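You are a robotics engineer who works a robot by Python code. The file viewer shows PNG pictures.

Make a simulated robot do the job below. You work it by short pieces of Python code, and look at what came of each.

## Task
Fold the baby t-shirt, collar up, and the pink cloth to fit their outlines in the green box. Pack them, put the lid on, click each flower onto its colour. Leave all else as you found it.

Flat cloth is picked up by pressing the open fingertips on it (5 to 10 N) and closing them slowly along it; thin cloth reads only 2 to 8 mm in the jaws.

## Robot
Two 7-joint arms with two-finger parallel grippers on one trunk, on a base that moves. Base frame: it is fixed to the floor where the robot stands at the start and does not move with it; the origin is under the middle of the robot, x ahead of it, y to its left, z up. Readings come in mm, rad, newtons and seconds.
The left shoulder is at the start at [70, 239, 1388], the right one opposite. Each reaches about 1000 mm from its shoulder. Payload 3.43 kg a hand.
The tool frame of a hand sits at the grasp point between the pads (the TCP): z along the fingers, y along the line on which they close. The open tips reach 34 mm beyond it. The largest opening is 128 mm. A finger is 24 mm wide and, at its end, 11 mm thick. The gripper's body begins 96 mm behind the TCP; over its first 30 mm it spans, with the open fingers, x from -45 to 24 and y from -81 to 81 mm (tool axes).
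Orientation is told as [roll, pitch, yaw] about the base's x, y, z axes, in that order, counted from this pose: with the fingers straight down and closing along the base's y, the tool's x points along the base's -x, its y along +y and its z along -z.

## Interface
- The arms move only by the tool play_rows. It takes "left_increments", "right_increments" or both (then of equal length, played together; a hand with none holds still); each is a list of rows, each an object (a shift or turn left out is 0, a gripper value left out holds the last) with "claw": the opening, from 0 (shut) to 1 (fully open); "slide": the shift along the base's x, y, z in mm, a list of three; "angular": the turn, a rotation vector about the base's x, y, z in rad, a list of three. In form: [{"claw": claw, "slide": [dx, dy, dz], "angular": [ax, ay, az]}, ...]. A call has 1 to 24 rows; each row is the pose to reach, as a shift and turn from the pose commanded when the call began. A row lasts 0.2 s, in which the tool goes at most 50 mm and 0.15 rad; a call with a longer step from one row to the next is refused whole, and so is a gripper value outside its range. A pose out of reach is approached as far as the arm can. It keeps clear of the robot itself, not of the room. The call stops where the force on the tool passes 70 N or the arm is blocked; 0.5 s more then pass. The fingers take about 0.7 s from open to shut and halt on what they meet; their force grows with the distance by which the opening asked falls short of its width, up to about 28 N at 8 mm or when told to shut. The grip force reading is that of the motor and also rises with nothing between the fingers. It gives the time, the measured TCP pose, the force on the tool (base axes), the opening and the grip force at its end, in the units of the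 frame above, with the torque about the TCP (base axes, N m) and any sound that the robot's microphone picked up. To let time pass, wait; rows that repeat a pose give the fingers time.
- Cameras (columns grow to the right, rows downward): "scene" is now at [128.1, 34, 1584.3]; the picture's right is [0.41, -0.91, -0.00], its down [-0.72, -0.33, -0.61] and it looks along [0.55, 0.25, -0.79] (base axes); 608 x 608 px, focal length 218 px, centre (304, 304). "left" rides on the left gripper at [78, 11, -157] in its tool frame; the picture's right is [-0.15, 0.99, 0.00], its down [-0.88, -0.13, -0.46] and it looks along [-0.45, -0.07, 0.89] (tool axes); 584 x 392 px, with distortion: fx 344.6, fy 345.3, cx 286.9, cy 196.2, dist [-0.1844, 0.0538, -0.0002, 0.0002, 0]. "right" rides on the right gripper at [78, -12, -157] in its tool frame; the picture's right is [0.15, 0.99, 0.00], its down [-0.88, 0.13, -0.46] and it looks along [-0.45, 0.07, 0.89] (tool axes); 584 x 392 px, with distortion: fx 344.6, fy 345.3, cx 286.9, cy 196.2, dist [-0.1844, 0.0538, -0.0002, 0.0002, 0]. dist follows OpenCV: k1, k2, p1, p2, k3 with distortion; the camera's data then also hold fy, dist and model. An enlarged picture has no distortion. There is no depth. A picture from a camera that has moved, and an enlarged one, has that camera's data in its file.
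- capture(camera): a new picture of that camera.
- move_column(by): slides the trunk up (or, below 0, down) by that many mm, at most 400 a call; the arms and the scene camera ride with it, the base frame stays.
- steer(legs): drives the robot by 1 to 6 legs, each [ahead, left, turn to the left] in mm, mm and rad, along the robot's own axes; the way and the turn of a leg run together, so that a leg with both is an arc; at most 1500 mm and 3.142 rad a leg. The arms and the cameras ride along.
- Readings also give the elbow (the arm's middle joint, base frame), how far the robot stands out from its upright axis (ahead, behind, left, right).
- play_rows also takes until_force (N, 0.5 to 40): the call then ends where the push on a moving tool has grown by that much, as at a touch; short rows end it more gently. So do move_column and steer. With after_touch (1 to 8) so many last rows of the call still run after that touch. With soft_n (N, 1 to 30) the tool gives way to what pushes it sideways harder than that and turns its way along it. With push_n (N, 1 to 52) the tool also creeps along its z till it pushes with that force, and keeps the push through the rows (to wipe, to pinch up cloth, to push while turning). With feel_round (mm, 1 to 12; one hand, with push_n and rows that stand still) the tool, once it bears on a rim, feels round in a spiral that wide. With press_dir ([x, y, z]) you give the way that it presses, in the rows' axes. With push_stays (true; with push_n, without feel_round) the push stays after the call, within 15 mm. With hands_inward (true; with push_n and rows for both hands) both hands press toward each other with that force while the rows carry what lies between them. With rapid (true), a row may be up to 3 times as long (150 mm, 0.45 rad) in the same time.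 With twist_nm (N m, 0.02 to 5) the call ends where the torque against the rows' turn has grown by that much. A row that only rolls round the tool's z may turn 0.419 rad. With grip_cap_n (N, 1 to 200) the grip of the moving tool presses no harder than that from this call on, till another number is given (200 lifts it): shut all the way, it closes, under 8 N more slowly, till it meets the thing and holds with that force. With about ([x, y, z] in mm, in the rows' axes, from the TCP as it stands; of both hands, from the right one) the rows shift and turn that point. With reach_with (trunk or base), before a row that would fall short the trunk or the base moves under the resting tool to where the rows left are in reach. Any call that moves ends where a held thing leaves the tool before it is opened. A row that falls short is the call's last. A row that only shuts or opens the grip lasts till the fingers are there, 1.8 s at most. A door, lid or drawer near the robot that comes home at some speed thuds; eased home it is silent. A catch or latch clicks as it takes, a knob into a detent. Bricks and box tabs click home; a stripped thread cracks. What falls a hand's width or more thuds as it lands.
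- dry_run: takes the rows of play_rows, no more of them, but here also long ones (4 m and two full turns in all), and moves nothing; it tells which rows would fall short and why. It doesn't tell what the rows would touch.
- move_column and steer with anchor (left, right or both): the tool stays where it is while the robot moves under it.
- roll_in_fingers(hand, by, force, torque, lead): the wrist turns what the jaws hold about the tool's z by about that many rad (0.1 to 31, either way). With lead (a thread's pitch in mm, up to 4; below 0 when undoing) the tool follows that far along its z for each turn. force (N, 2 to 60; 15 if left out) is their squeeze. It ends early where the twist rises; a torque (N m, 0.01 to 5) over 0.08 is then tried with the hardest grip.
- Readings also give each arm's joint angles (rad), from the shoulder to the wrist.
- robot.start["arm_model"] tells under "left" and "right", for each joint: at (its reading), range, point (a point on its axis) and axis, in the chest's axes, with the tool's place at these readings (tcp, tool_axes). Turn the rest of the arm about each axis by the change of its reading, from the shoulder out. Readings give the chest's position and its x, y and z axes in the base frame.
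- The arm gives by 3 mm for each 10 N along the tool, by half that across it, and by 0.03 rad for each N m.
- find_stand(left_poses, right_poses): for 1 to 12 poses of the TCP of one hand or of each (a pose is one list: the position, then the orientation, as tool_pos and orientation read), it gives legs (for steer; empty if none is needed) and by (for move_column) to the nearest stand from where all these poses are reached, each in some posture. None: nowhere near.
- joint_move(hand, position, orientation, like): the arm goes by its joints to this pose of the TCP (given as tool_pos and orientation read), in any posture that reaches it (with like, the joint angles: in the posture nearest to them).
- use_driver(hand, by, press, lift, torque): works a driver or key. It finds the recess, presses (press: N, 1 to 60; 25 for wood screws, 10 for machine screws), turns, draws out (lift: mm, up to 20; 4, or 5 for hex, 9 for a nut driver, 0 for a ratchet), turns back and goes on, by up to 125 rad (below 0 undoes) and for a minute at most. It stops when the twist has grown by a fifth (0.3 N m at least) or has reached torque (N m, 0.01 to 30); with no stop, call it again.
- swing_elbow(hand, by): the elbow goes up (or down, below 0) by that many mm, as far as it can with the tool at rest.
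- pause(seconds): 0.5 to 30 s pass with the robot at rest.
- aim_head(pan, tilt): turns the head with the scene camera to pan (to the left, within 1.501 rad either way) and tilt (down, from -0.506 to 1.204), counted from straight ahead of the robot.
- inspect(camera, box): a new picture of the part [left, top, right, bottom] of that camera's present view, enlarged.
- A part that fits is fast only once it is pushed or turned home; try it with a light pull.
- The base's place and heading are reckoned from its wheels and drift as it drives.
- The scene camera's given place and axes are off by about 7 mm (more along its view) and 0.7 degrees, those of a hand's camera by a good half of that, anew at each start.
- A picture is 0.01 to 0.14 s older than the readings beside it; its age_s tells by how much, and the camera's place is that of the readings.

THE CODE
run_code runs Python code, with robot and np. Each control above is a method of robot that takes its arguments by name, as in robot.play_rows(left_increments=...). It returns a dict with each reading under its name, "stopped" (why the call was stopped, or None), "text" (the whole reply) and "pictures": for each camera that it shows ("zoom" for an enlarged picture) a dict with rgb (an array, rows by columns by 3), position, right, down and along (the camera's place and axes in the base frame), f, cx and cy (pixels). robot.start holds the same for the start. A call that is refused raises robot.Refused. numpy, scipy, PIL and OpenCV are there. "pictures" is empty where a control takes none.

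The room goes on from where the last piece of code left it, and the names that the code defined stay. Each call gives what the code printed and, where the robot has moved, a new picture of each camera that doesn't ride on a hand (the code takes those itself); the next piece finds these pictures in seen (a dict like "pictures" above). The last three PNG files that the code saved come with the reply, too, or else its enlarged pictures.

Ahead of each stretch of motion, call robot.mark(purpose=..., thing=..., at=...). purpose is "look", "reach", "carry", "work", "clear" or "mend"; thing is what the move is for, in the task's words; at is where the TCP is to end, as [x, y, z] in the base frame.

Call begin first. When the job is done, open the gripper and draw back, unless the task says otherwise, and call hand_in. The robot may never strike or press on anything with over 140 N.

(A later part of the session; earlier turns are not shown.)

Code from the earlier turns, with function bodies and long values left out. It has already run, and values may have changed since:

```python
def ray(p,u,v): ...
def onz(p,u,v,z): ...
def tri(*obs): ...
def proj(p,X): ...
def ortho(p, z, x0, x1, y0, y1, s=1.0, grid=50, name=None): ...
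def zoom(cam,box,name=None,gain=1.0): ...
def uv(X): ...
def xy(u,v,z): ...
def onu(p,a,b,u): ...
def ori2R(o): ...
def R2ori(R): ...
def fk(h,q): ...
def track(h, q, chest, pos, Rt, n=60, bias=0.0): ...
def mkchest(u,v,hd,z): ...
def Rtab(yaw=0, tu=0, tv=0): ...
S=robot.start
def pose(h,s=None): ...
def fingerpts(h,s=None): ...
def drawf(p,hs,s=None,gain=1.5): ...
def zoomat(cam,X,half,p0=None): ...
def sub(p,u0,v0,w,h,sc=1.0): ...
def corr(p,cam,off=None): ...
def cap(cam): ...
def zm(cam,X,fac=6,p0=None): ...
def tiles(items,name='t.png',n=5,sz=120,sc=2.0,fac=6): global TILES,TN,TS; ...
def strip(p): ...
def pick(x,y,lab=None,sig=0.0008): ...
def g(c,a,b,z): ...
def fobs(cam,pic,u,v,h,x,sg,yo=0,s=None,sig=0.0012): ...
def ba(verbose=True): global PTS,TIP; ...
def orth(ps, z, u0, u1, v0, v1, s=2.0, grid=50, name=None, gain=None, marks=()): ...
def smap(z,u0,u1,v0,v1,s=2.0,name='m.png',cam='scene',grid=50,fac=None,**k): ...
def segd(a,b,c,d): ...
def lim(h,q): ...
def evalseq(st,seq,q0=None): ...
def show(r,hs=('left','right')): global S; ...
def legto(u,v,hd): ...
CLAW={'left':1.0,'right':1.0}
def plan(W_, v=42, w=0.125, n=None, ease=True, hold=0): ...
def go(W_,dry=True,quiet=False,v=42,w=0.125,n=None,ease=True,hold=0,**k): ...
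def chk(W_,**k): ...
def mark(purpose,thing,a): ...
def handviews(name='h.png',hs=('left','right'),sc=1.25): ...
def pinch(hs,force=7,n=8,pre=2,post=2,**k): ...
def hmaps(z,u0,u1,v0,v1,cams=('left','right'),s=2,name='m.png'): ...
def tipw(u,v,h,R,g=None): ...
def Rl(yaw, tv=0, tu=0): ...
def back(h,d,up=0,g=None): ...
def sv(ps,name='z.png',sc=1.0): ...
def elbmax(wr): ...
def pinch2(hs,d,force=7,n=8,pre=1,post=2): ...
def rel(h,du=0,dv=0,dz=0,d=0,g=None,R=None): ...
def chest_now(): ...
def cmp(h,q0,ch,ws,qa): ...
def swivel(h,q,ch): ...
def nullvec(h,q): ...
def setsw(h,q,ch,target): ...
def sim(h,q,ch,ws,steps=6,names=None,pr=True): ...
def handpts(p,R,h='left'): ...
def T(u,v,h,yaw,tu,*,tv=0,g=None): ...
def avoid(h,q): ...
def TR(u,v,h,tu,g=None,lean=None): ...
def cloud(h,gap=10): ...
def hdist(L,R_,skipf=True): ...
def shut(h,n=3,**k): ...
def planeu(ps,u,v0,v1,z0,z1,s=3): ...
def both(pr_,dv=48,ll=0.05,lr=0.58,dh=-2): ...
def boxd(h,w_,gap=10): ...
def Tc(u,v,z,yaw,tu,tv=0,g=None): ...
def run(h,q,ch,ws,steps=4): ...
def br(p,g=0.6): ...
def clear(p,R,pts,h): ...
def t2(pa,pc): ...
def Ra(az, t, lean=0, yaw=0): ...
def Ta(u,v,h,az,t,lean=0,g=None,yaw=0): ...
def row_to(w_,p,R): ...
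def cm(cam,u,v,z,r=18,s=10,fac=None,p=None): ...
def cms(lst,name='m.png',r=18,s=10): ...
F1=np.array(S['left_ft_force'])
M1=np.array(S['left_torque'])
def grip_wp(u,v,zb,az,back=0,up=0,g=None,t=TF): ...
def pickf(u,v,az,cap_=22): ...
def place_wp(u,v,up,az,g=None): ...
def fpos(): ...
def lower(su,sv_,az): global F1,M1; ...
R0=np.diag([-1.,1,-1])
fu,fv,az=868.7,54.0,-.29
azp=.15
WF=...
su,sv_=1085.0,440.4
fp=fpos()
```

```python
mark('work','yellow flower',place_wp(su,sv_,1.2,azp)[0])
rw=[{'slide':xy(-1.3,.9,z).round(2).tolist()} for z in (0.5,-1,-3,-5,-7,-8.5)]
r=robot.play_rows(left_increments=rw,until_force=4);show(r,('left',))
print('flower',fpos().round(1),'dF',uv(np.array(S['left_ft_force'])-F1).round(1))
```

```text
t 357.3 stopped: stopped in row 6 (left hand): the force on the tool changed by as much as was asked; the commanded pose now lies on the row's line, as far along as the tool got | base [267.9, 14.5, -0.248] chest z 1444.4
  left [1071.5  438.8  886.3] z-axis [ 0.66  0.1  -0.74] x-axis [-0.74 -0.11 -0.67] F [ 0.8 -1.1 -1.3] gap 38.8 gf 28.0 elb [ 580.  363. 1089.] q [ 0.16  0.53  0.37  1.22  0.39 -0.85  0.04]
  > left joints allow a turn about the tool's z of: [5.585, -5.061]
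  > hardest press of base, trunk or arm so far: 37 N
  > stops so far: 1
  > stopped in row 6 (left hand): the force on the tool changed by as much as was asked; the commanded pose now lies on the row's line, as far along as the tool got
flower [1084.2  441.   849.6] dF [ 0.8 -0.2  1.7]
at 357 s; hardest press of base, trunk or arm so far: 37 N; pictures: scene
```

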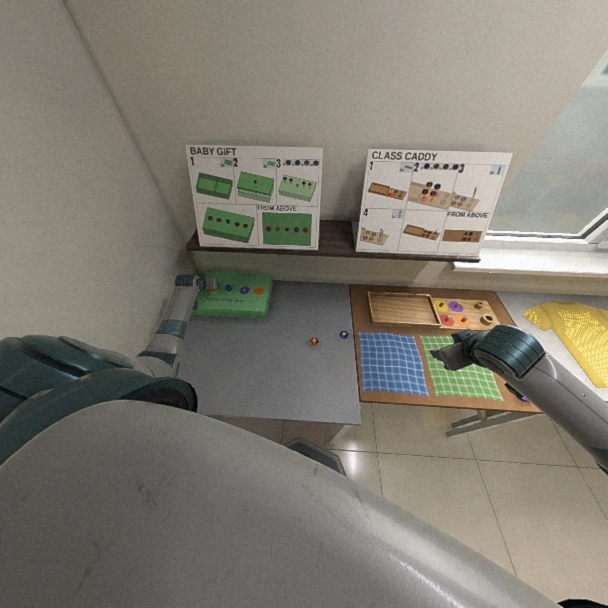

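```python
r=robot.play_rows(left_increments=[{'slide':[0,0,0]}]*5,push_n=18,press_dir=[0,0,-1]);show(r,('left',))
print('flower',fpos().round(1),'dF',uv(np.array(S['left_ft_force'])-F1).round(1))
```

```text
t 358.5 stopped: None | base [267.8, 14.5, -0.248] chest z 1444.6
  left [1071.   438.6  884.5] z-axis [ 0.67  0.1  -0.73] x-axis [-0.73 -0.1  -0.68] F [-3.7 -1.8 16.4] gap 38.8 gf 27.5 elb [ 580.  361. 1089.] q [ 0.16  0.52  0.37  1.2   0.39 -0.82  0.03]
  > left joints allow a turn about the tool's z of: [5.585, -5.061]
  > heard: snap
  > hardest press of base, trunk or arm so far: 37 N
  > stops so far: 1
flower [1084.2  440.9  848. ] dF [-3.7 -0.9 19.4]
at 359 s; hardest press of base, trunk or arm so far: 37 N; pictures: scene
```

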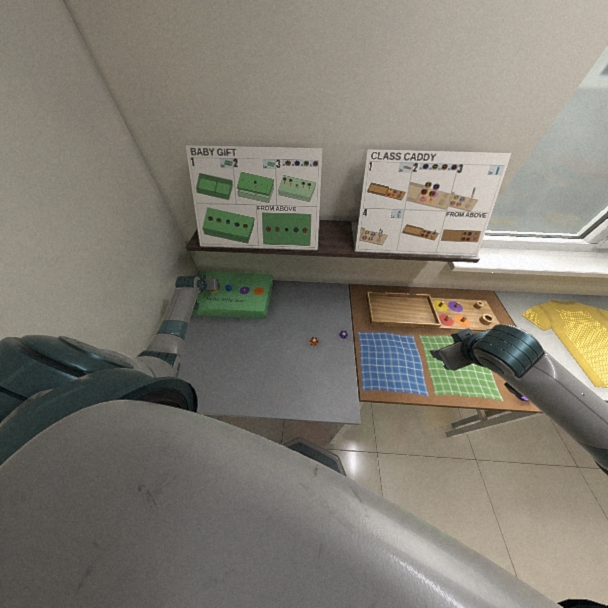

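```python
r=robot.play_rows(left_increments=[{'slide':[0,0,z]} for z in (5,10,12.5,13.6)]);show(r,('left',))
print('flower',fpos().round(1),'dF',uv(np.array(S['left_ft_force'])-F1).round(1))
Rnow=pose('left')[1]
WF=[rel('left',dz=10,d=25,g=56,R=Rnow),Ta(1020,390,122,.1,.74,0,58),Ta(950,200,120,0,.74,0,58),Ta(895,-70,85,0,.74,0,58),grip_wp(898.6,-186.5,780,0,back=26,up=33,g=58)]
sim('left',S['left_joint angles'],chest_now(),WF)
print(uv(pose('right')[0]))
```

```text
t 359.6 stopped: None | base [267.9, 14.6, -0.248] chest z 1444.2
  left [1071.5  438.6  884.6] z-axis [ 0.66  0.1  -0.74] x-axis [-0.74 -0.11 -0.67] F [ 0.4  0.1 -5. ] gap 38.8 gf 28.3 elb [ 580.  363. 1089.] q [ 0.16  0.53  0.37  1.22  0.39 -0.85  0.04]
  > left joints allow a turn about the tool's z of: [5.585, -5.061]
  > hardest press of base, trunk or arm so far: 37 N
  > stops so far: 1
flower [1084.1  440.8  847.9] dF [ 0.4  1.  -2. ]
0       e0/0.00 (2, 0.93) sw 0.53 elb [ 564.  370. 1086.] maxv 370 wr [ 899.  412. 1089.] shelf 48 wall 69 [ 0.11  0.53  0.39  1.35  0.38 -0.94  0.08]
1       e0/0.00 (2, 0.85) sw 0.54 elb [ 503.  365. 1064.] maxv 370 wr [ 839.  372. 1101.] shelf 54 wall 115 [-0.04  0.45  0.41  1.63  0.34 -1.03  0.14]
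2       e0/0.00 (4, 0.57) sw 0.29 elb [ 445.  267. 1024.] maxv 351 wr [ 768.  200. 1099.] shelf 100 wall 248 [-0.08  0.19  0.22  1.94  0.05 -1.17  0.23]
3       e0/0.00 (2, 0.14) sw -0.37 elb [ 406.   68. 1031.] maxv 233 wr [ 713.  -70. 1064.] shelf 165 wall 447 [-0.   -0.26 -0.08  1.75 -0.56 -1.08  0.44]
4       e0/0.00 (2, 0.08) sw -0.38 elb [ 438.   25. 1046.] maxv 55 wr [ 700. -187. 1024.] shelf 224 wall 490 [ 0.11 -0.32 -0.25  1.41 -0.77 -1.03  0.79]
[ 689.2  -419.55 1094.4 ]
at 360 s; hardest press of base, trunk or arm so far: 37 N; pictures: scene
```

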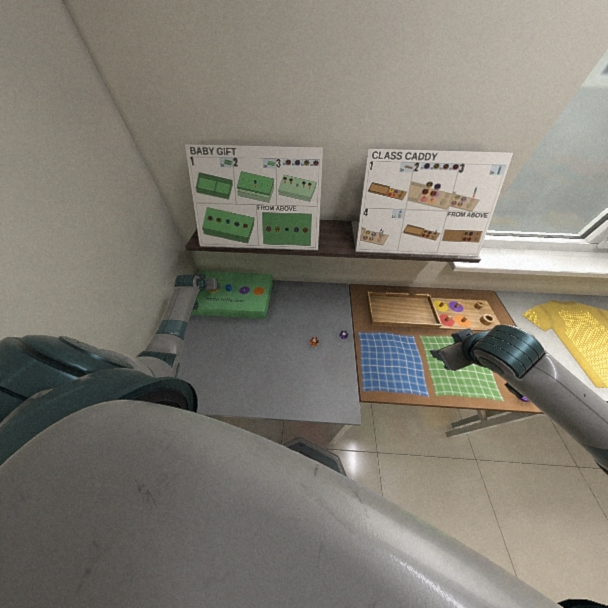

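```python
assert np.allclose(R0,np.diag([-1,1,-1]))
CLAW['left']=56/128
rows=plan({'left':WF+[grip_wp(898.6,-186.5,780,0,g=54)]});print(len(rows['left_increments']))
d=robot.dry_run(**rows)['text'];print(d);assert 'every row is in reach' in d
mark('clear','yellow flower',WF[0][0])
r=robot.play_rows(left_increments=[{'claw':56/128}]);show(r,('left',))
assert S['left_finger_gap']>48
go({'left':[WF[0]]},v=20,ease=False,quiet=True)
pA=cap('left')
mark('reach','purple flower',WF[-1][0])
go({'left':WF[1:]})
cms([[('left',898.6,-186.5,780),('left',898.6,-186.5,792.3)]],r=28,s=8)
sv([pA],'a.png',1.2)
```

```text
21
every row is in reach
t 360.9 stopped: None | base [267.8, 14.5, -0.248] chest z 1444.4
  left [1070.3  437.3  886.2] z-axis [ 0.67  0.1  -0.74] x-axis [-0.73 -0.1  -0.67] F [ 0.2 -0.8 -3.7] gap 56.0 gf 0.2 elb [ 577.  363. 1088.] q [ 0.15  0.52  0.37  1.23  0.38 -0.84  0.04]
  > left joints allow a turn about the tool's z of: [5.585, -5.061]
  > hardest press of base, trunk or arm so far: 37 N
  > stops so far: 1
t 361.7 stopped: None | base [267.9, 14.5, -0.248] chest z 1444.4
  > left joints allow a turn about the tool's z of: [5.411, -5.061]
  > hardest press of base, trunk or arm so far: 37 N
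  > stops so far: 1
18 rows
t 366.6 stopped: None | base [267.9, 14.5, -0.248] chest z 1444.7
  left [ 859.3 -186.6  849.6] z-axis [ 0.67  0.   -0.74] x-axis [-0.74 -0.   -0.67] F [ 0.5 -1.2 -3.8] gap 59.1 gf 0.1 elb [ 493.   85. 1034.] q [ 0.19 -0.11 -0.55  1.42 -0.61 -1.21  1.02]
  > left joints allow a turn about the tool's z of: [5.585, 0.0]
  > hardest press of base, trunk or arm so far: 37 N
  > stops so far: 1
at 367 s; hardest press of base, trunk or arm so far: 37 N; pictures: scene, m.png, a.png
```

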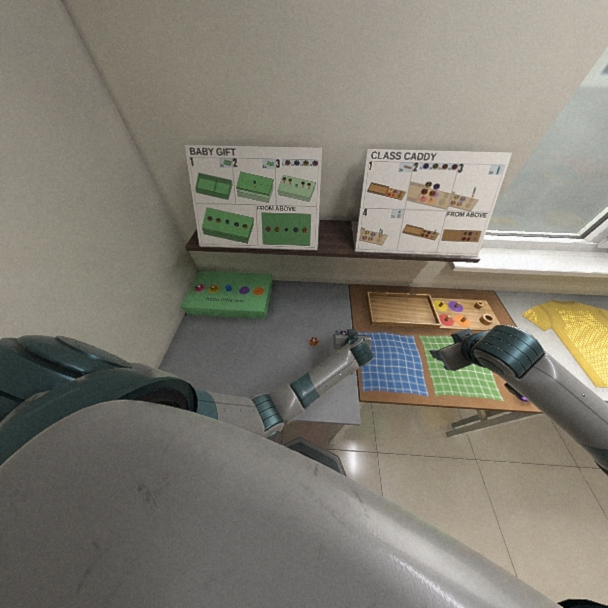

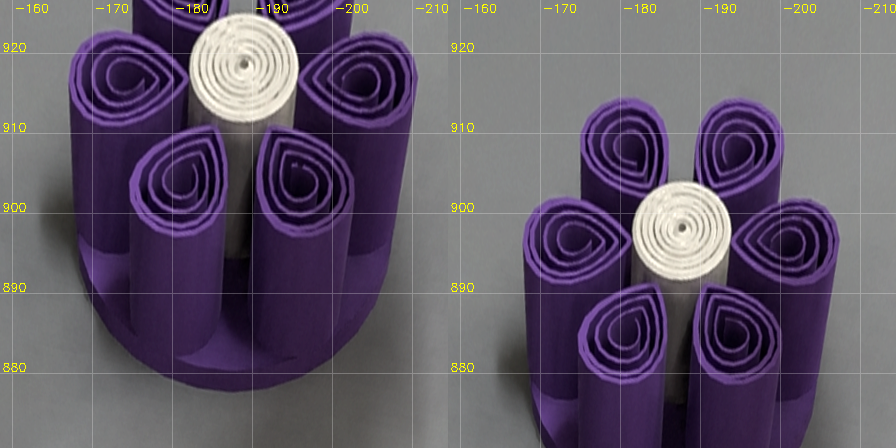

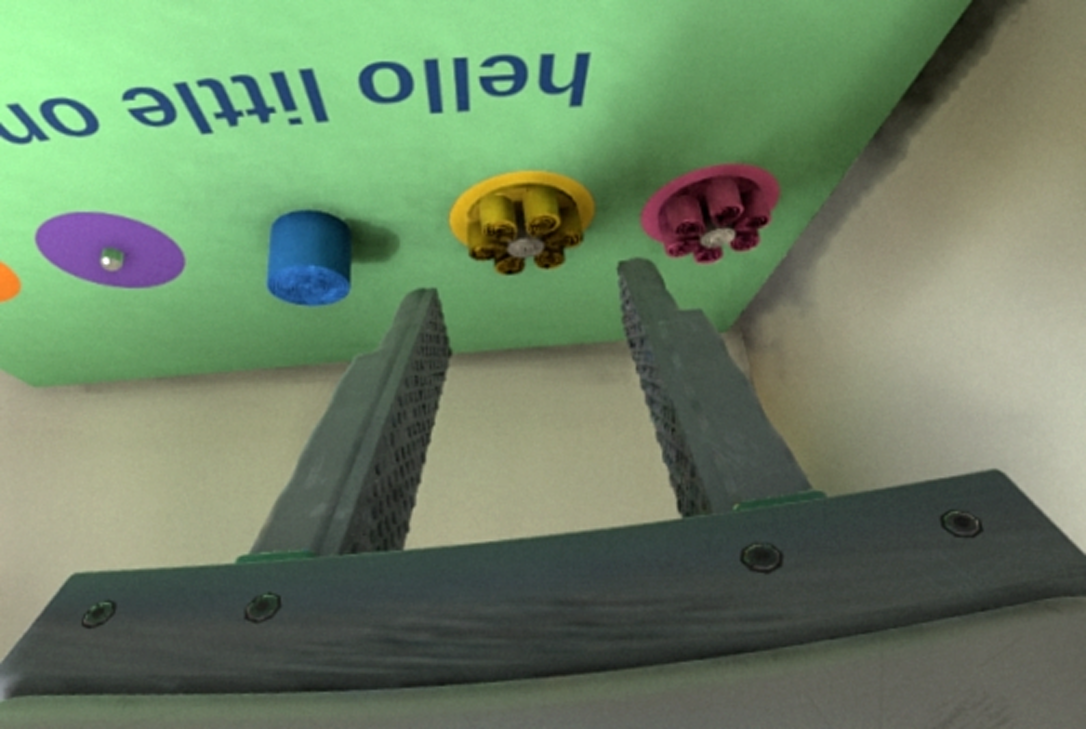

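```python
fu,fv,az=897.8,-187.8,0.0
mark('reach','purple flower',grip_wp(fu,fv,780,az)[0])
PG,RG=pickf(fu,fv,az,200)
AZ0=az;FT=RG.T@(xy(fu,fv,780)-PG);print('FT',FT.round(1))
su,sv_=1083.8,290.8;azp=0
WF=[place_wp(fu,fv+4,-45,az),place_wp(915,-70,10,0),place_wp(975,110,42,0),place_wp(1062,275,38,azp),place_wp(su,sv_,20,azp)]
print(run('left',S['left_joint angles'],chest_now(),WF)[1])
sv([cap('left')],'a.png',1.2)
```

```text
5 rows
t 368.2 stopped: None | base [267.9, 14.5, -0.248] chest z 1444.7
  left [ 885.1 -188.1  816.6] z-axis [ 0.67 -0.   -0.74] x-axis [-0.74 -0.   -0.67] F [ 0.6 -0.7 -3.3] gap 52.8 gf 0.2 elb [ 515.   76. 1041.] q [ 0.24 -0.12 -0.52  1.26 -0.61 -1.1   1.08]
  > left joints allow a turn about the tool's z of: [5.411, 0.0]
  > hardest press of base, trunk or arm so far: 37 N
  > stops so far: 1
corner [ 899.2 -188.2  783.4]
t 369.2 stopped: None | base [267.9, 14.5, -0.248] chest z 1444.7
  left [ 885.3 -188.2  816.6] z-axis [ 0.67  0.   -0.74] x-axis [-0.74 -0.   -0.67] F [ 0.7 -0.6 -3.1] gap 38.8 gf 28.1 elb [ 516.   76. 1041.] q [ 0.25 -0.12 -0.52  1.25 -0.61 -1.1   1.07]
  > left joints allow a turn about the tool's z of: [5.411, 0.0]
  > hardest press of base, trunk or arm so far: 37 N
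  > stops so far: 1
FT [15.4  0.4 35.5]
{'e': 0, 'm': 0.29, 'j4': 1.27, 'wall': 118, 'shelf': 47, 'ev': 397}
at 369 s; hardest press of base, trunk or arm so far: 37 N; pictures: scene, a.png
```

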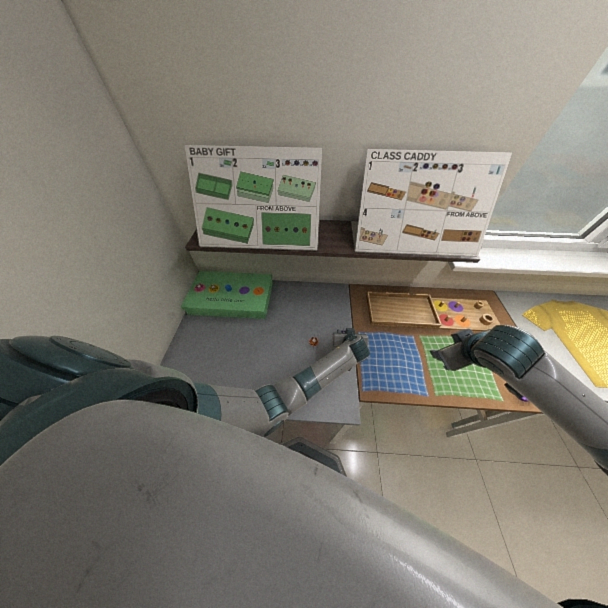

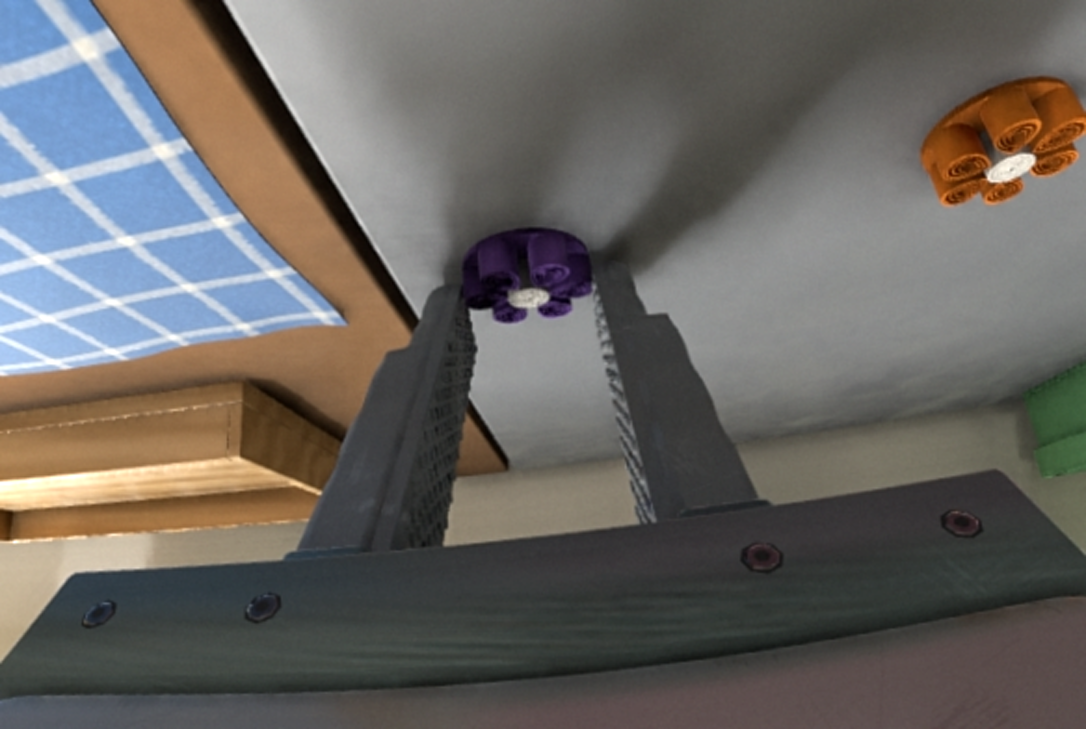

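```python
mark('carry','purple flower',place_wp(su,sv_,1,azp)[0])
go({'left':WF},hold=1)
fp=fpos();print('flower',fp.round(1))
cms([[('left',su,sv_,847.7),('left',fp[0],fp[1],fp[2]),('left',fp[0],fp[1],fp[2]+12.3)]],r=28,s=8)
```

```text
16 rows
t 372.8 stopped: None | base [267.9, 14.5, -0.248] chest z 1444.2
  left [1071.2  291.9  903.4] z-axis [ 0.67  0.   -0.74] x-axis [-0.74 -0.   -0.67] F [ 0.7 -1.4 -3.8] gap 38.8 gf 28.2 elb [ 589.  396. 1113.] q [ 0.15  0.66 -0.11  1.44  0.34 -0.87  0.5 ]
  > left joints allow a turn about the tool's z of: [5.411, -5.236]
  > hardest press of base, trunk or arm so far: 37 N
  > stops so far: 1
flower [1083.6  292.3  866.8]
at 373 s; hardest press of base, trunk or arm so far: 37 N; pictures: scene, m.png
```

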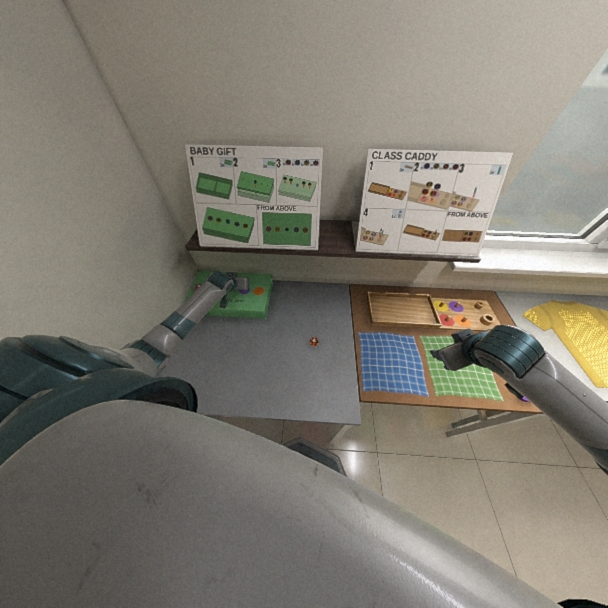

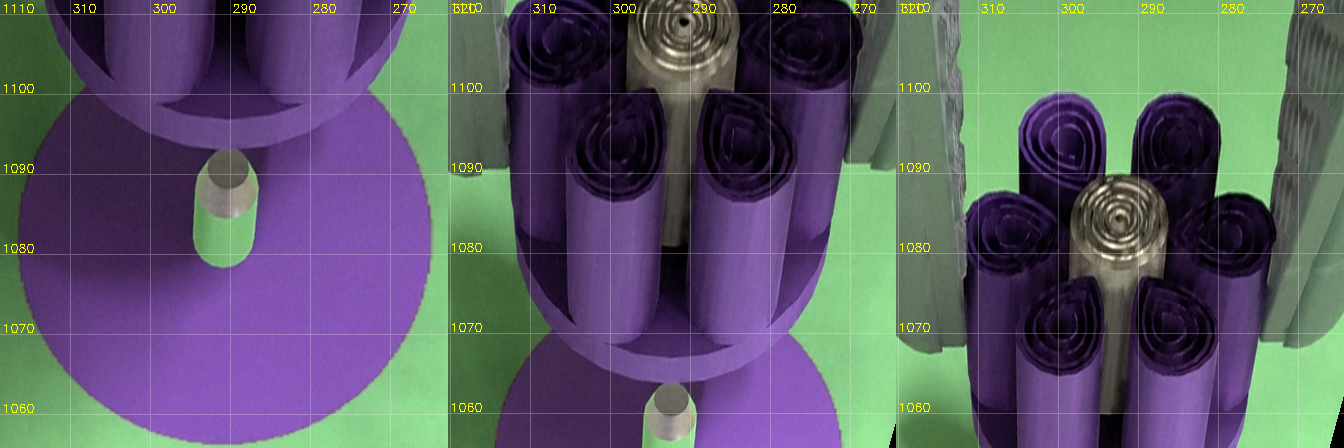

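```python
def lower2(su,sv_,az):
    global F1,M1
    go({'left':[place_wp(su,sv_,10,az)]},n=2,ease=False,quiet=True)
    f_=fpos();print('over',f_.round(1))
    F1=np.array(S['left_ft_force']);M1=np.array(S['left_torque'])
    e_=np.array([su,sv_])-f_[:2]
    rw=[{'slide':xy(e_[0]*.8,e_[1]*.8,z).round(2).tolist()} for z in (-2,-4.5,-7,-9.5,-11.5,-13)]
    r=robot.play_rows(left_increments=rw,until_force=4);show(r,('left',))
    print('flower',fpos().round(1),'dF',uv(np.array(S['left_ft_force'])-F1).round(1))
su,sv_=1081.9,290.7
mark('carry','purple flower',place_wp(su,sv_,2.5,azp)[0])
lower2(su,sv_,azp)
if fpos()[2]<850.5:
    mark('work','purple flower',place_wp(su,sv_,1.2,azp)[0])
    r=robot.play_rows(left_increments=[{'slide':[0,0,0]}]*5,push_n=18,press_dir=[0,0,-1]);show(r,('left',))
    print('flower',fpos().round(1),'dF',uv(np.array(S['left_ft_force'])-F1).round(1))
fp=fpos()
cms([[('left',su,sv_,847.7),('left',fp[0],fp[1],fp[2]),('left',fp[0],fp[1],fp[2]+12.3)]],r=28,s=8)
```

```text
t 374.5 stopped: None | base [267.9, 14.5, -0.248] chest z 1444.2
  > left joints allow a turn about the tool's z of: [5.411, -5.236]
  > hardest press of base, trunk or arm so far: 37 N
  > stops so far: 1
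over [1081.7  289.4  856.9]
t 376.1 stopped: stopped in row 6 (left hand): the force on the tool changed by as much as was asked; the commanded pose now lies on the row's line, as far along as the tool got | base [267.9, 14.5, -0.248] chest z 1444.1
  left [1069.3  290.2  886.2] z-axis [ 0.67  0.   -0.74] x-axis [-0.74 -0.   -0.67] F [ 0.3 -1.  -2.2] gap 38.8 gf 28.0 elb [ 587.  390. 1107.] q [ 0.15  0.64 -0.12  1.4   0.32 -0.83  0.5 ]
  > left joints allow a turn about the tool's z of: [5.411, -5.236]
  > hardest press of base, trunk or arm so far: 37 N
  > stops so far: 1
  > stopped in row 6 (left hand): the force on the tool changed by as much as was asked; the commanded pose now lies on the row's line, as far along as the tool got
flower [1081.7  290.6  849.6] dF [-0.3  0.5  1.6]
t 377.2 stopped: None | base [267.8, 14.5, -0.248] chest z 1444.3
  left [1068.8  290.3  884.3] z-axis [ 0.68  0.   -0.73] x-axis [-0.73 -0.   -0.68] F [-3.9  1.4 16.3] gap 39.2 gf 28.3 elb [ 587.  387. 1105.] q [ 0.15  0.63 -0.12  1.38  0.31 -0.81  0.5 ]
  > left joints allow a turn about the tool's z of: [5.411, -5.236]
  > heard: snap
  > hardest press of base, trunk or arm so far: 37 N
  > stops so far: 1
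flower [1081.8  290.8  847.9] dF [-4.5  2.9 20.1]
at 377 s; hardest press of base, trunk or arm so far: 37 N; pictures: scene, m.png
```

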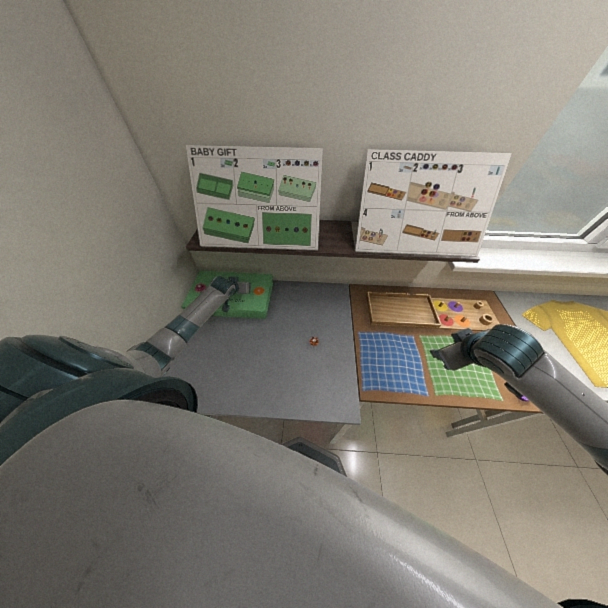

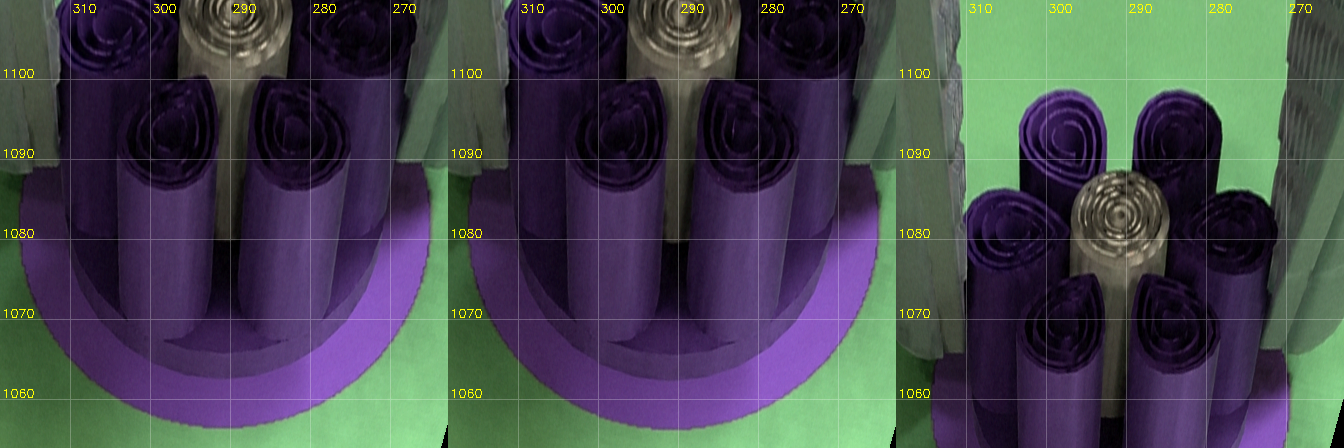

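```python
r=robot.play_rows(left_increments=[{'slide':[0,0,z]} for z in (5,10,12.5,13.6)]);show(r,('left',))
print('flower',fpos().round(1),'dF',uv(np.array(S['left_ft_force'])-F1).round(1))
Rnow=pose('left')[1]
WF=[rel('left',dz=10,d=25,g=56,R=Rnow),Ta(1010,245,120,0,.74,0,58),Ta(915,100,105,-.05,.74,0,58),grip_wp(856.7,-56,780,-.09,back=26,up=33,g=58)]
sim('left',S['left_joint angles'],chest_now(),WF)
```

```text
t 378.5 stopped: None | base [268.0, 14.5, -0.248] chest z 1444.1
  left [1069.3  289.6  885.5] z-axis [ 0.67  0.   -0.74] x-axis [-0.74 -0.   -0.67] F [ 0.7 -1.  -5. ] gap 38.8 gf 27.9 elb [ 587.  389. 1107.] q [ 0.15  0.64 -0.12  1.4   0.32 -0.83  0.5 ]
  > left joints allow a turn about the tool's z of: [5.411, -5.236]
  > hardest press of base, trunk or arm so far: 37 N
  > stops so far: 1
flower [1081.8  290.   848.9] dF [ 0.1  0.6 -1.2]
0       e0/0.00 (4, 1.0) sw 0.87 elb [ 576.  403. 1111.] maxv 403 wr [ 894.  289. 1088.] shelf 51 wall 112 [ 0.11  0.66 -0.09  1.51  0.33 -0.91  0.53]
1       e0/0.00 (4, 0.74) sw 0.83 elb [ 529.  402. 1091.] maxv 404 wr [ 828.  245. 1099.] shelf 58 wall 113 [-0.02  0.61 -0.07  1.77  0.2  -1.05  0.63]
2       e0/0.00 (4, 0.55) sw 0.53 elb [ 474.  322. 1042.] maxv 391 wr [ 733.  109. 1084.] shelf 115 wall 193 [-0.07  0.37 -0.23  1.96 -0.11 -1.21  0.71]
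3       e0/0.00 (2, 0.49) sw 0.09 elb [ 427.  207. 1016.] maxv 303 wr [ 659.  -38. 1024.] shelf 203 wall 308 [-0.07  0.09 -0.44  1.79 -0.46 -1.15  0.81]
at 378 s; hardest press of base, trunk or arm so far: 37 N; pictures: scene
```

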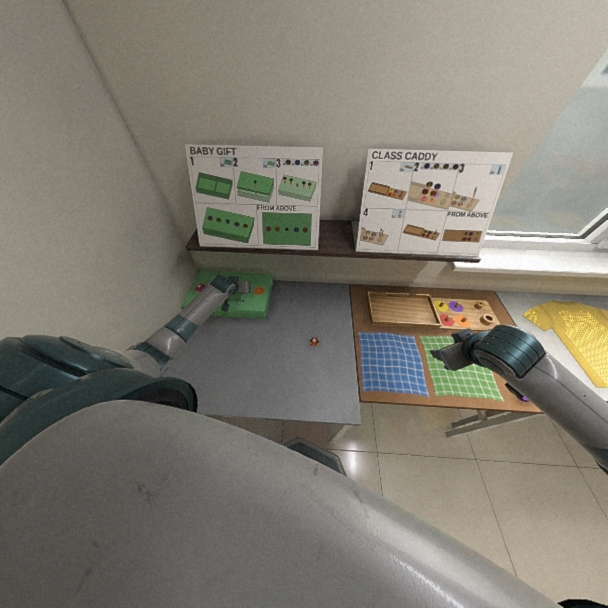

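```python
assert np.allclose(R0,np.diag([-1,1,-1]))
mark('clear','purple flower',WF[0][0])
r=robot.play_rows(left_increments=[{'claw':56/128}]);CLAW['left']=56/128;show(r,())
assert S['left_finger_gap']>48
go({'left':[WF[0]]},v=20,ease=False,quiet=True)
pA=cap('left')
mark('reach','orange flower',WF[-1][0])
go({'left':WF[1:]})
cms([[('left',856.7,-56,780),('left',856.7,-56,792.3)]],r=28,s=8)
sv([pA],'a.png',1.2)
```

```text
t 379.0 stopped: None | base [267.9, 14.5, -0.248] chest z 1444.2
  > left joints allow a turn about the tool's z of: [5.411, -5.236]
  > hardest press of base, trunk or arm so far: 37 N
  > stops so far: 1
t 379.9 stopped: None | base [267.8, 14.5, -0.248] chest z 1444.2
  > left joints allow a turn about the tool's z of: [5.236, -5.236]
  > hardest press of base, trunk or arm so far: 37 N
  > stops so far: 1
12 rows
t 383.5 stopped: None | base [267.9, 14.5, -0.248] chest z 1443.9
  left [817.7 -52.7 849.5] z-axis [ 0.67 -0.05 -0.74] x-axis [-0.74  0.07 -0.67] F [ 0.1 -0.5 -3.8] gap 59.1 gf 0.1 elb [ 423.  207. 1015.] q [-0.07  0.09 -0.43  1.8  -0.47 -1.15  0.81]
  > left joints allow a turn about the tool's z of: [5.585, -0.698]
  > hardest press of base, trunk or arm so far: 37 N
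  > stops so far: 1
at 384 s; hardest press of base, trunk or arm so far: 37 N; pictures: scene, m.png, a.png
```

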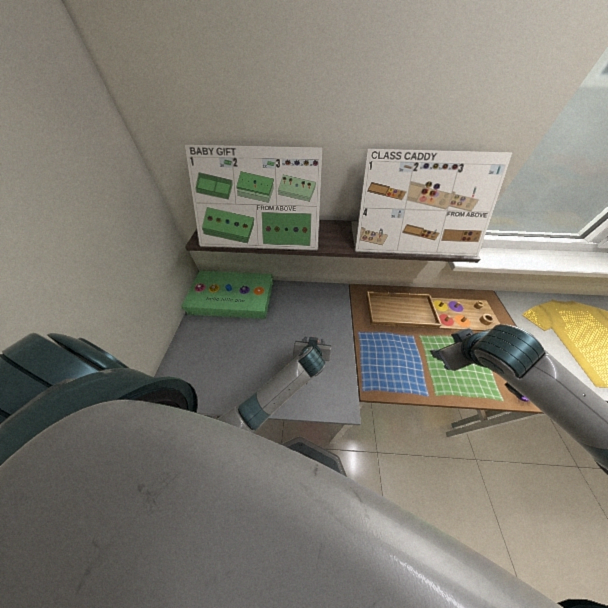

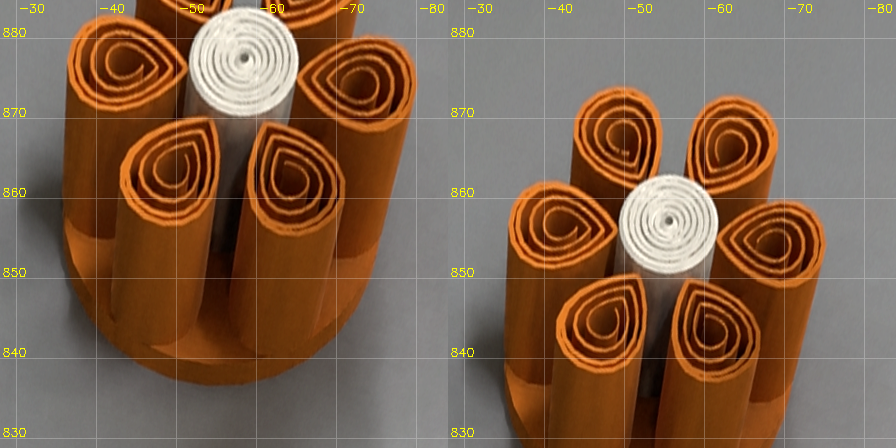

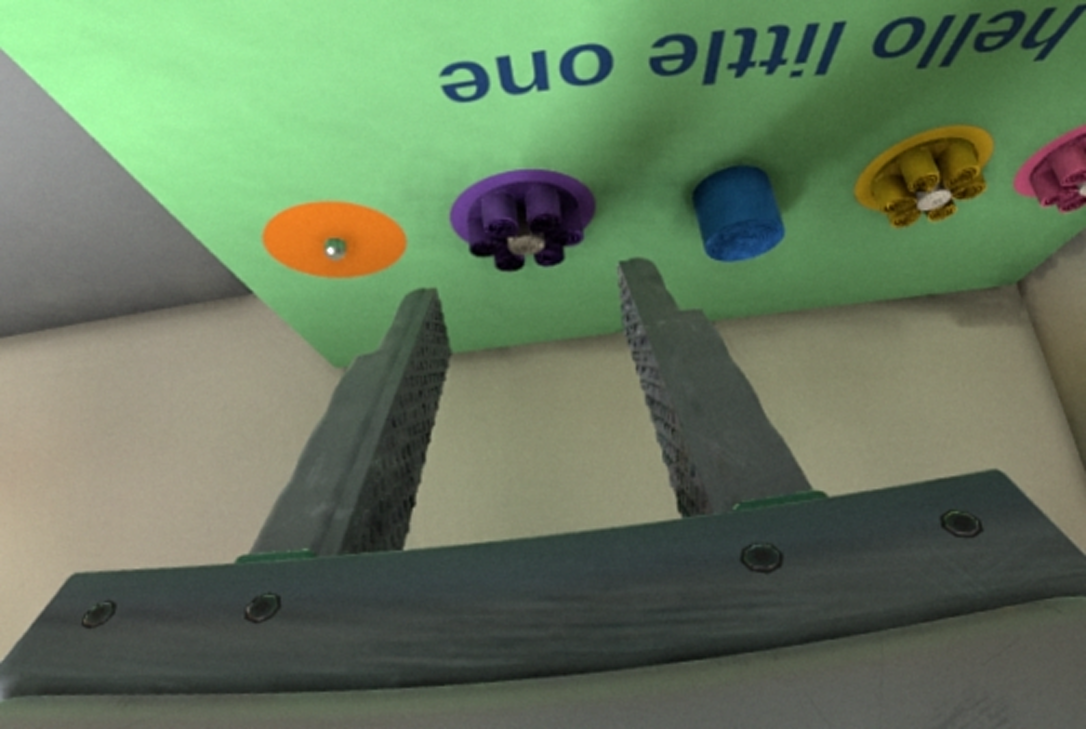

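```python
fu,fv,az=856.8,-55.5,-.09
mark('reach','orange flower',grip_wp(fu,fv,780,az)[0])
PG,RG=pickf(fu,fv,az,200)
AZ0=az;FT=RG.T@(xy(fu,fv,780)-PG);print('FT',FT.round(1))
assert 37<S['left_finger_gap']<41
su,sv_=1081.2,220.5;azp=0
WF=[place_wp(fu+1,fv+3,-45,az),place_wp(905,20,12,-.06),place_wp(980,110,42,-.03),place_wp(1060,202,36,azp),place_wp(su,sv_,20,azp)]
o_=run('left',S['left_joint angles'],chest_now(),WF)[1];print(o_);assert o_['shelf']>20 and o_['ev']<470
mark('carry','orange flower',place_wp(su,sv_,1,azp)[0])
go({'left':WF},hold=1)
fp=fpos();print('flower',fp.round(1))
cms([[('left',su,sv_,847.7),('left',fp[0],fp[1],fp[2]),('left',fp[0],fp[1],fp[2]+12.3)]],r=28,s=8)
```

```text
6 rows
t 384.9 stopped: None | base [267.9, 14.5, -0.248] chest z 1444.6
  left [844.  -53.5 816.3] z-axis [ 0.67 -0.06 -0.74] x-axis [-0.74  0.07 -0.67] F [ 0.  -1.3 -3.4] gap 52.8 gf 0.1 elb [ 447.  204. 1017.] q [-0.02  0.1  -0.43  1.66 -0.45 -1.05  0.85]
  > left joints allow a turn about the tool's z of: [5.585, -0.873]
  > hardest press of base, trunk or arm so far: 37 N
  > stops so far: 1
corner [858.  -54.8 783.1]
t 386.0 stopped: None | base [267.9, 14.5, -0.248] chest z 1444.6
  left [844.  -53.6 816.5] z-axis [ 0.67 -0.06 -0.74] x-axis [-0.74  0.07 -0.67] F [ 0.5 -1.1 -3.4] gap 38.8 gf 27.7 elb [ 447.  204. 1017.] q [-0.02  0.1  -0.43  1.66 -0.45 -1.05  0.84]
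  > left joints allow a turn about the tool's z of: [5.585, -0.873]
  > hardest press of base, trunk or arm so far: 37 N
  > stops so far: 1
FT [15.  -0.7 35.7]
{'e': 0, 'm': 0.5, 'j4': 1.46, 'wall': 168, 'shelf': 49, 'ev': 347}
12 rows
t 389.4 stopped: None | base [267.9, 14.5, -0.248] chest z 1443.9
  left [1068.1  220.7  902.6] z-axis [ 0.68 -0.   -0.74] x-axis [-0.74  0.   -0.68] F [ 0.4 -1.4 -2.9] gap 38.8 gf 27.2 elb [ 591.  347. 1087.] q [ 0.2   0.53 -0.12  1.48  0.2  -0.96  0.52]
  > left joints allow a turn about the tool's z of: [5.411, -5.236]
  > hardest press of base, trunk or arm so far: 37 N
  > stops so far: 1
flower [1081.2  219.9  866.2]
at 389 s; hardest press of base, trunk or arm so far: 37 N; pictures: scene, m.png
```

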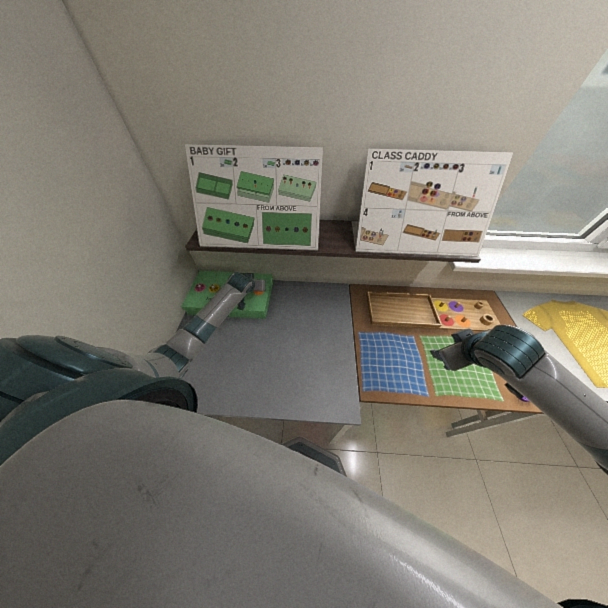

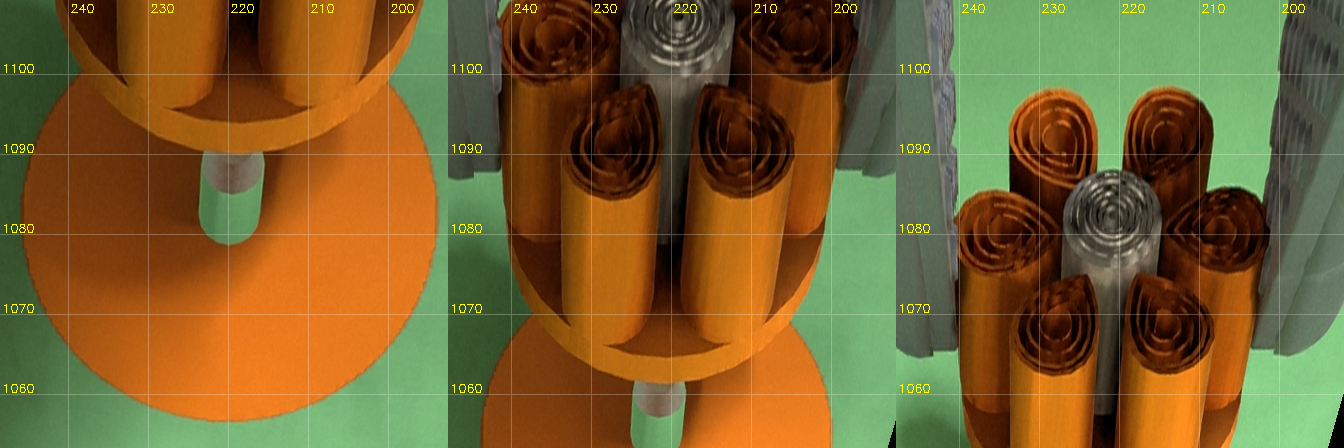

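```python
su,sv_=1082.1,218.9
mark('carry','orange flower',place_wp(su,sv_,2.5,azp)[0])
lower2(su,sv_,azp)
if fpos()[2]<850.5:
    mark('work','orange flower',place_wp(su,sv_,1.2,azp)[0])
    r=robot.play_rows(left_increments=[{'slide':[0,0,0]}]*5,push_n=18,press_dir=[0,0,-1]);show(r,('left',))
    print('flower',fpos().round(1),'dF',uv(np.array(S['left_ft_force'])-F1).round(1))
fp=fpos()
cms([[('left',su,sv_,847.7),('left',fp[0],fp[1],fp[2]),('left',fp[0],fp[1],fp[2]+12.3)]],r=28,s=8)
```

```text
t 390.1 stopped: None | base [267.9, 14.5, -0.248] chest z 1443.9
  > left joints allow a turn about the tool's z of: [5.411, -5.236]
  > hardest press of base, trunk or arm so far: 37 N
  > stops so far: 1
over [1082.4  218.3  857.2]
t 391.9 stopped: stopped in row 6 (left hand): the force on the tool changed by as much as was asked; the commanded pose now lies on the row's line, as far along as the tool got | base [267.9, 14.5, -0.248] chest z 1443.9
  left [1069.5  219.5  885.6] z-axis [ 0.67 -0.   -0.74] x-axis [-0.74  0.   -0.67] F [ 0.9 -0.3 -1.8] gap 38.8 gf 28.3 elb [ 593.  340. 1084.] q [ 0.2   0.52 -0.13  1.43  0.2  -0.93  0.52]
  > left joints allow a turn about the tool's z of: [5.411, -5.236]
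  > hardest press of base, trunk or arm so far: 37 N
  > stops so far: 1
  > stopped in row 6 (left hand): the force on the tool changed by as much as was asked; the commanded pose now lies on the row's line, as far along as the tool got
flower [1082.3  218.7  849. ] dF [0.8 0.6 1.7]
t 393.2 stopped: None | base [267.8, 14.6, -0.248] chest z 1444.1
  left [1069.1  219.7  883.1] z-axis [ 0.68 -0.   -0.73] x-axis [-0.73  0.   -0.68] F [-2.6 -0.7 16.6] gap 39.2 gf 28.2 elb [ 592.  338. 1083.] q [ 0.2   0.51 -0.13  1.41  0.18 -0.89  0.52]
  > left joints allow a turn about the tool's z of: [5.411, -5.236]
  > heard: snap
  > hardest press of base, trunk or arm so far: 37 N
  > stops so far: 1
flower [1082.5  218.9  846.7] dF [-2.7  0.2 20.1]
at 393 s; hardest press of base, trunk or arm so far: 37 N; pictures: scene, m.png
```

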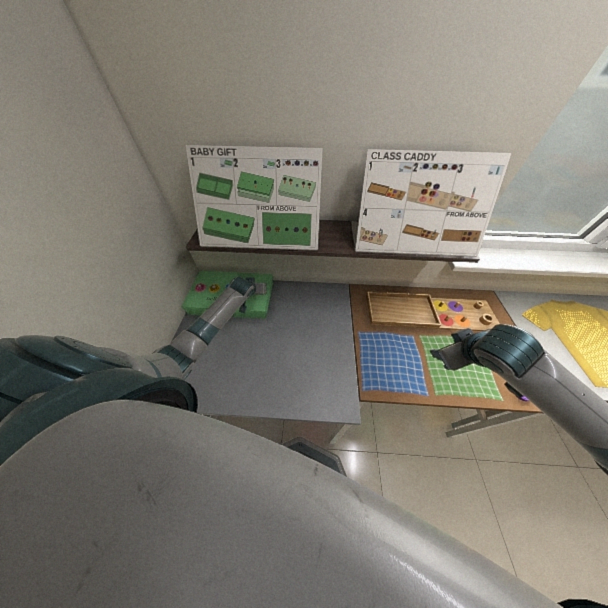

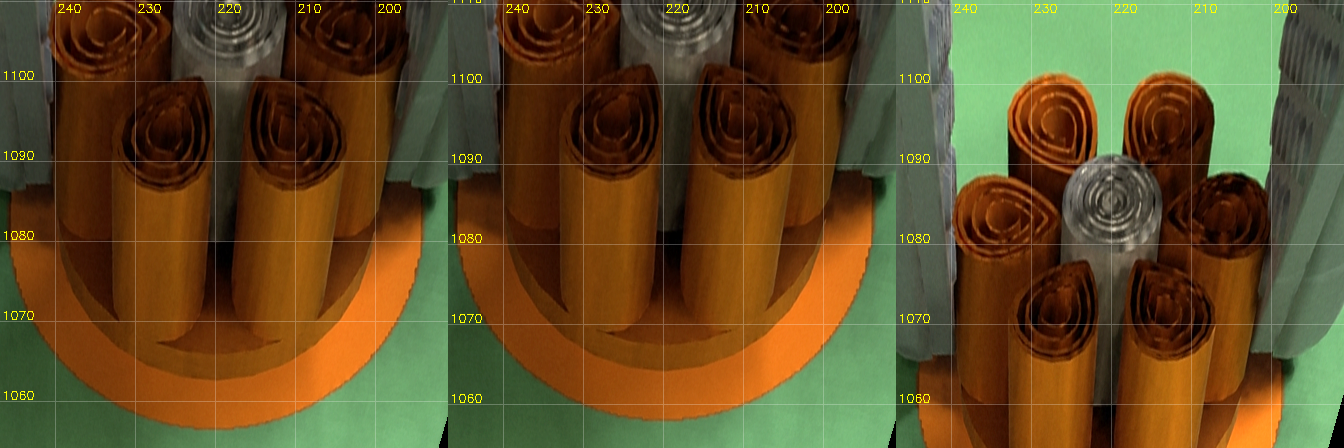

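```python
r=robot.play_rows(left_increments=[{'slide':[0,0,z]} for z in (5,10,12.3,13.2)]);show(r,('left',))
print('flower',fpos().round(1),'dF',uv(np.array(S['left_ft_force'])-F1).round(1))
Rnow=pose('left')[1]
WF=[rel('left',dz=10,d=25,g=56,R=Rnow),Ta(990,205,130,0,.76,0,70),Ta(860,180,175,.15,.85,0,90)]
sim('left',S['left_joint angles'],chest_now(),WF)
```

```text
t 394.8 stopped: None | base [267.9, 14.5, -0.248] chest z 1443.9
  left [1069.4  219.9  885.9] z-axis [ 0.67 -0.01 -0.74] x-axis [-0.74 -0.   -0.67] F [ 0.7 -1.8 -4.6] gap 39.2 gf 27.7 elb [ 592.  341. 1085.] q [ 0.2   0.52 -0.13  1.43  0.2  -0.92  0.51]
  > left joints allow a turn about the tool's z of: [5.411, -5.236]
  > hardest press of base, trunk or arm so far: 37 N
  > stops so far: 1
flower [1082.1  218.9  849.3] dF [ 0.6 -0.9 -1.1]
0       e0/0.00 (2, 0.94) sw 0.71 elb [ 584.  353. 1086.] maxv 353 wr [ 895.  222. 1090.] shelf 50 wall 162 [ 0.17  0.54 -0.11  1.55  0.21 -1.01  0.53]
1       e0/0.00 (4, 0.65) sw 0.71 elb [ 512.  372. 1070.] maxv 372 wr [ 804.  205. 1106.] shelf 59 wall 143 [-0.03  0.52 -0.07  1.86  0.1  -1.12  0.63]
2       e0/0.00 (4, 0.26) sw 0.50 elb [ 395.  341. 1045.] maxv 370 wr [ 660.  150. 1133.] shelf 132 wall 174 [-0.27  0.33 -0.08  2.25 -0.28 -1.31  0.78]
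at 395 s; hardest press of base, trunk or arm so far: 37 N; pictures: scene
```

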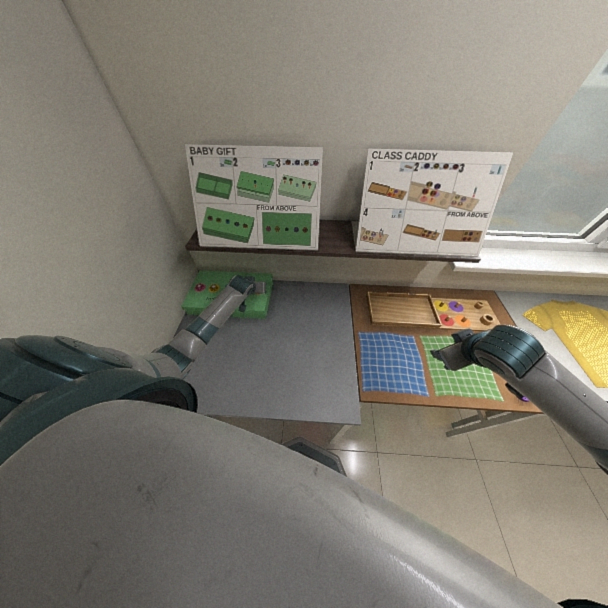

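```python
assert np.allclose(R0,np.diag([-1,1,-1]))
WF[-1]=Ta(870,170,160,.15,.8,0,90)
mark('clear','orange flower',WF[-1][0])
r=robot.play_rows(left_increments=[{'slide':[0,0,-1.2]},{'slide':[0,0,-1.2],'claw':56/128}]);CLAW['left']=56/128;show(r,('left',))
if S['left_finger_gap']<48:
    r=robot.play_rows(left_increments=[{'claw':56/128}]);show(r,('left',))
assert S['left_finger_gap']>48
go({'left':[WF[0]]},v=20,ease=False,quiet=True)
go({'left':WF[1:]})
z1=corr(robot.inspect(camera='scene',box=[175,245,285,335])['pictures']['zoom'],'scene')
sv([z1],'a.png',1.5);sv([cap('left')],'b.png',1.3)
```

```text
t 396.2 stopped: None | base [267.9, 14.5, -0.248] chest z 1443.9
  left [1068.8  220.   884.1] z-axis [ 0.67 -0.   -0.75] x-axis [-0.75  0.   -0.67] F [ 1.1 -0.7 -3.6] gap 56.0 gf 0.0 elb [ 592.  340. 1084.] q [ 0.2   0.52 -0.13  1.43  0.19 -0.93  0.51]
  > left joints allow a turn about the tool's z of: [5.411, -5.236]
  > hardest press of base, trunk or arm so far: 37 N
  > stops so far: 1
t 397.1 stopped: None | base [267.9, 14.5, -0.248] chest z 1443.9
  > left joints allow a turn about the tool's z of: [5.236, -3.316]
  > hardest press of base, trunk or arm so far: 37 N
  > stops so far: 1
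7 rows
t 399.0 stopped: None | base [267.9, 14.5, -0.248] chest z 1443.9
  left [846.  165.6 963.9] z-axis [ 0.71  0.11 -0.7 ] x-axis [-0.69 -0.1  -0.72] F [ 0.5 -1.  -4.2] gap 89.9 gf 0.1 elb [ 412.  332. 1041.] q [-0.22  0.33 -0.1   2.21 -0.24 -1.35  0.76]
  > left joints allow a turn about the tool's z of: [5.585, -1.222]
  > hardest press of base, trunk or arm so far: 37 N
  > stops so far: 1
at 399 s; hardest press of base, trunk or arm so far: 37 N; pictures: scene, a.png, b.png
```

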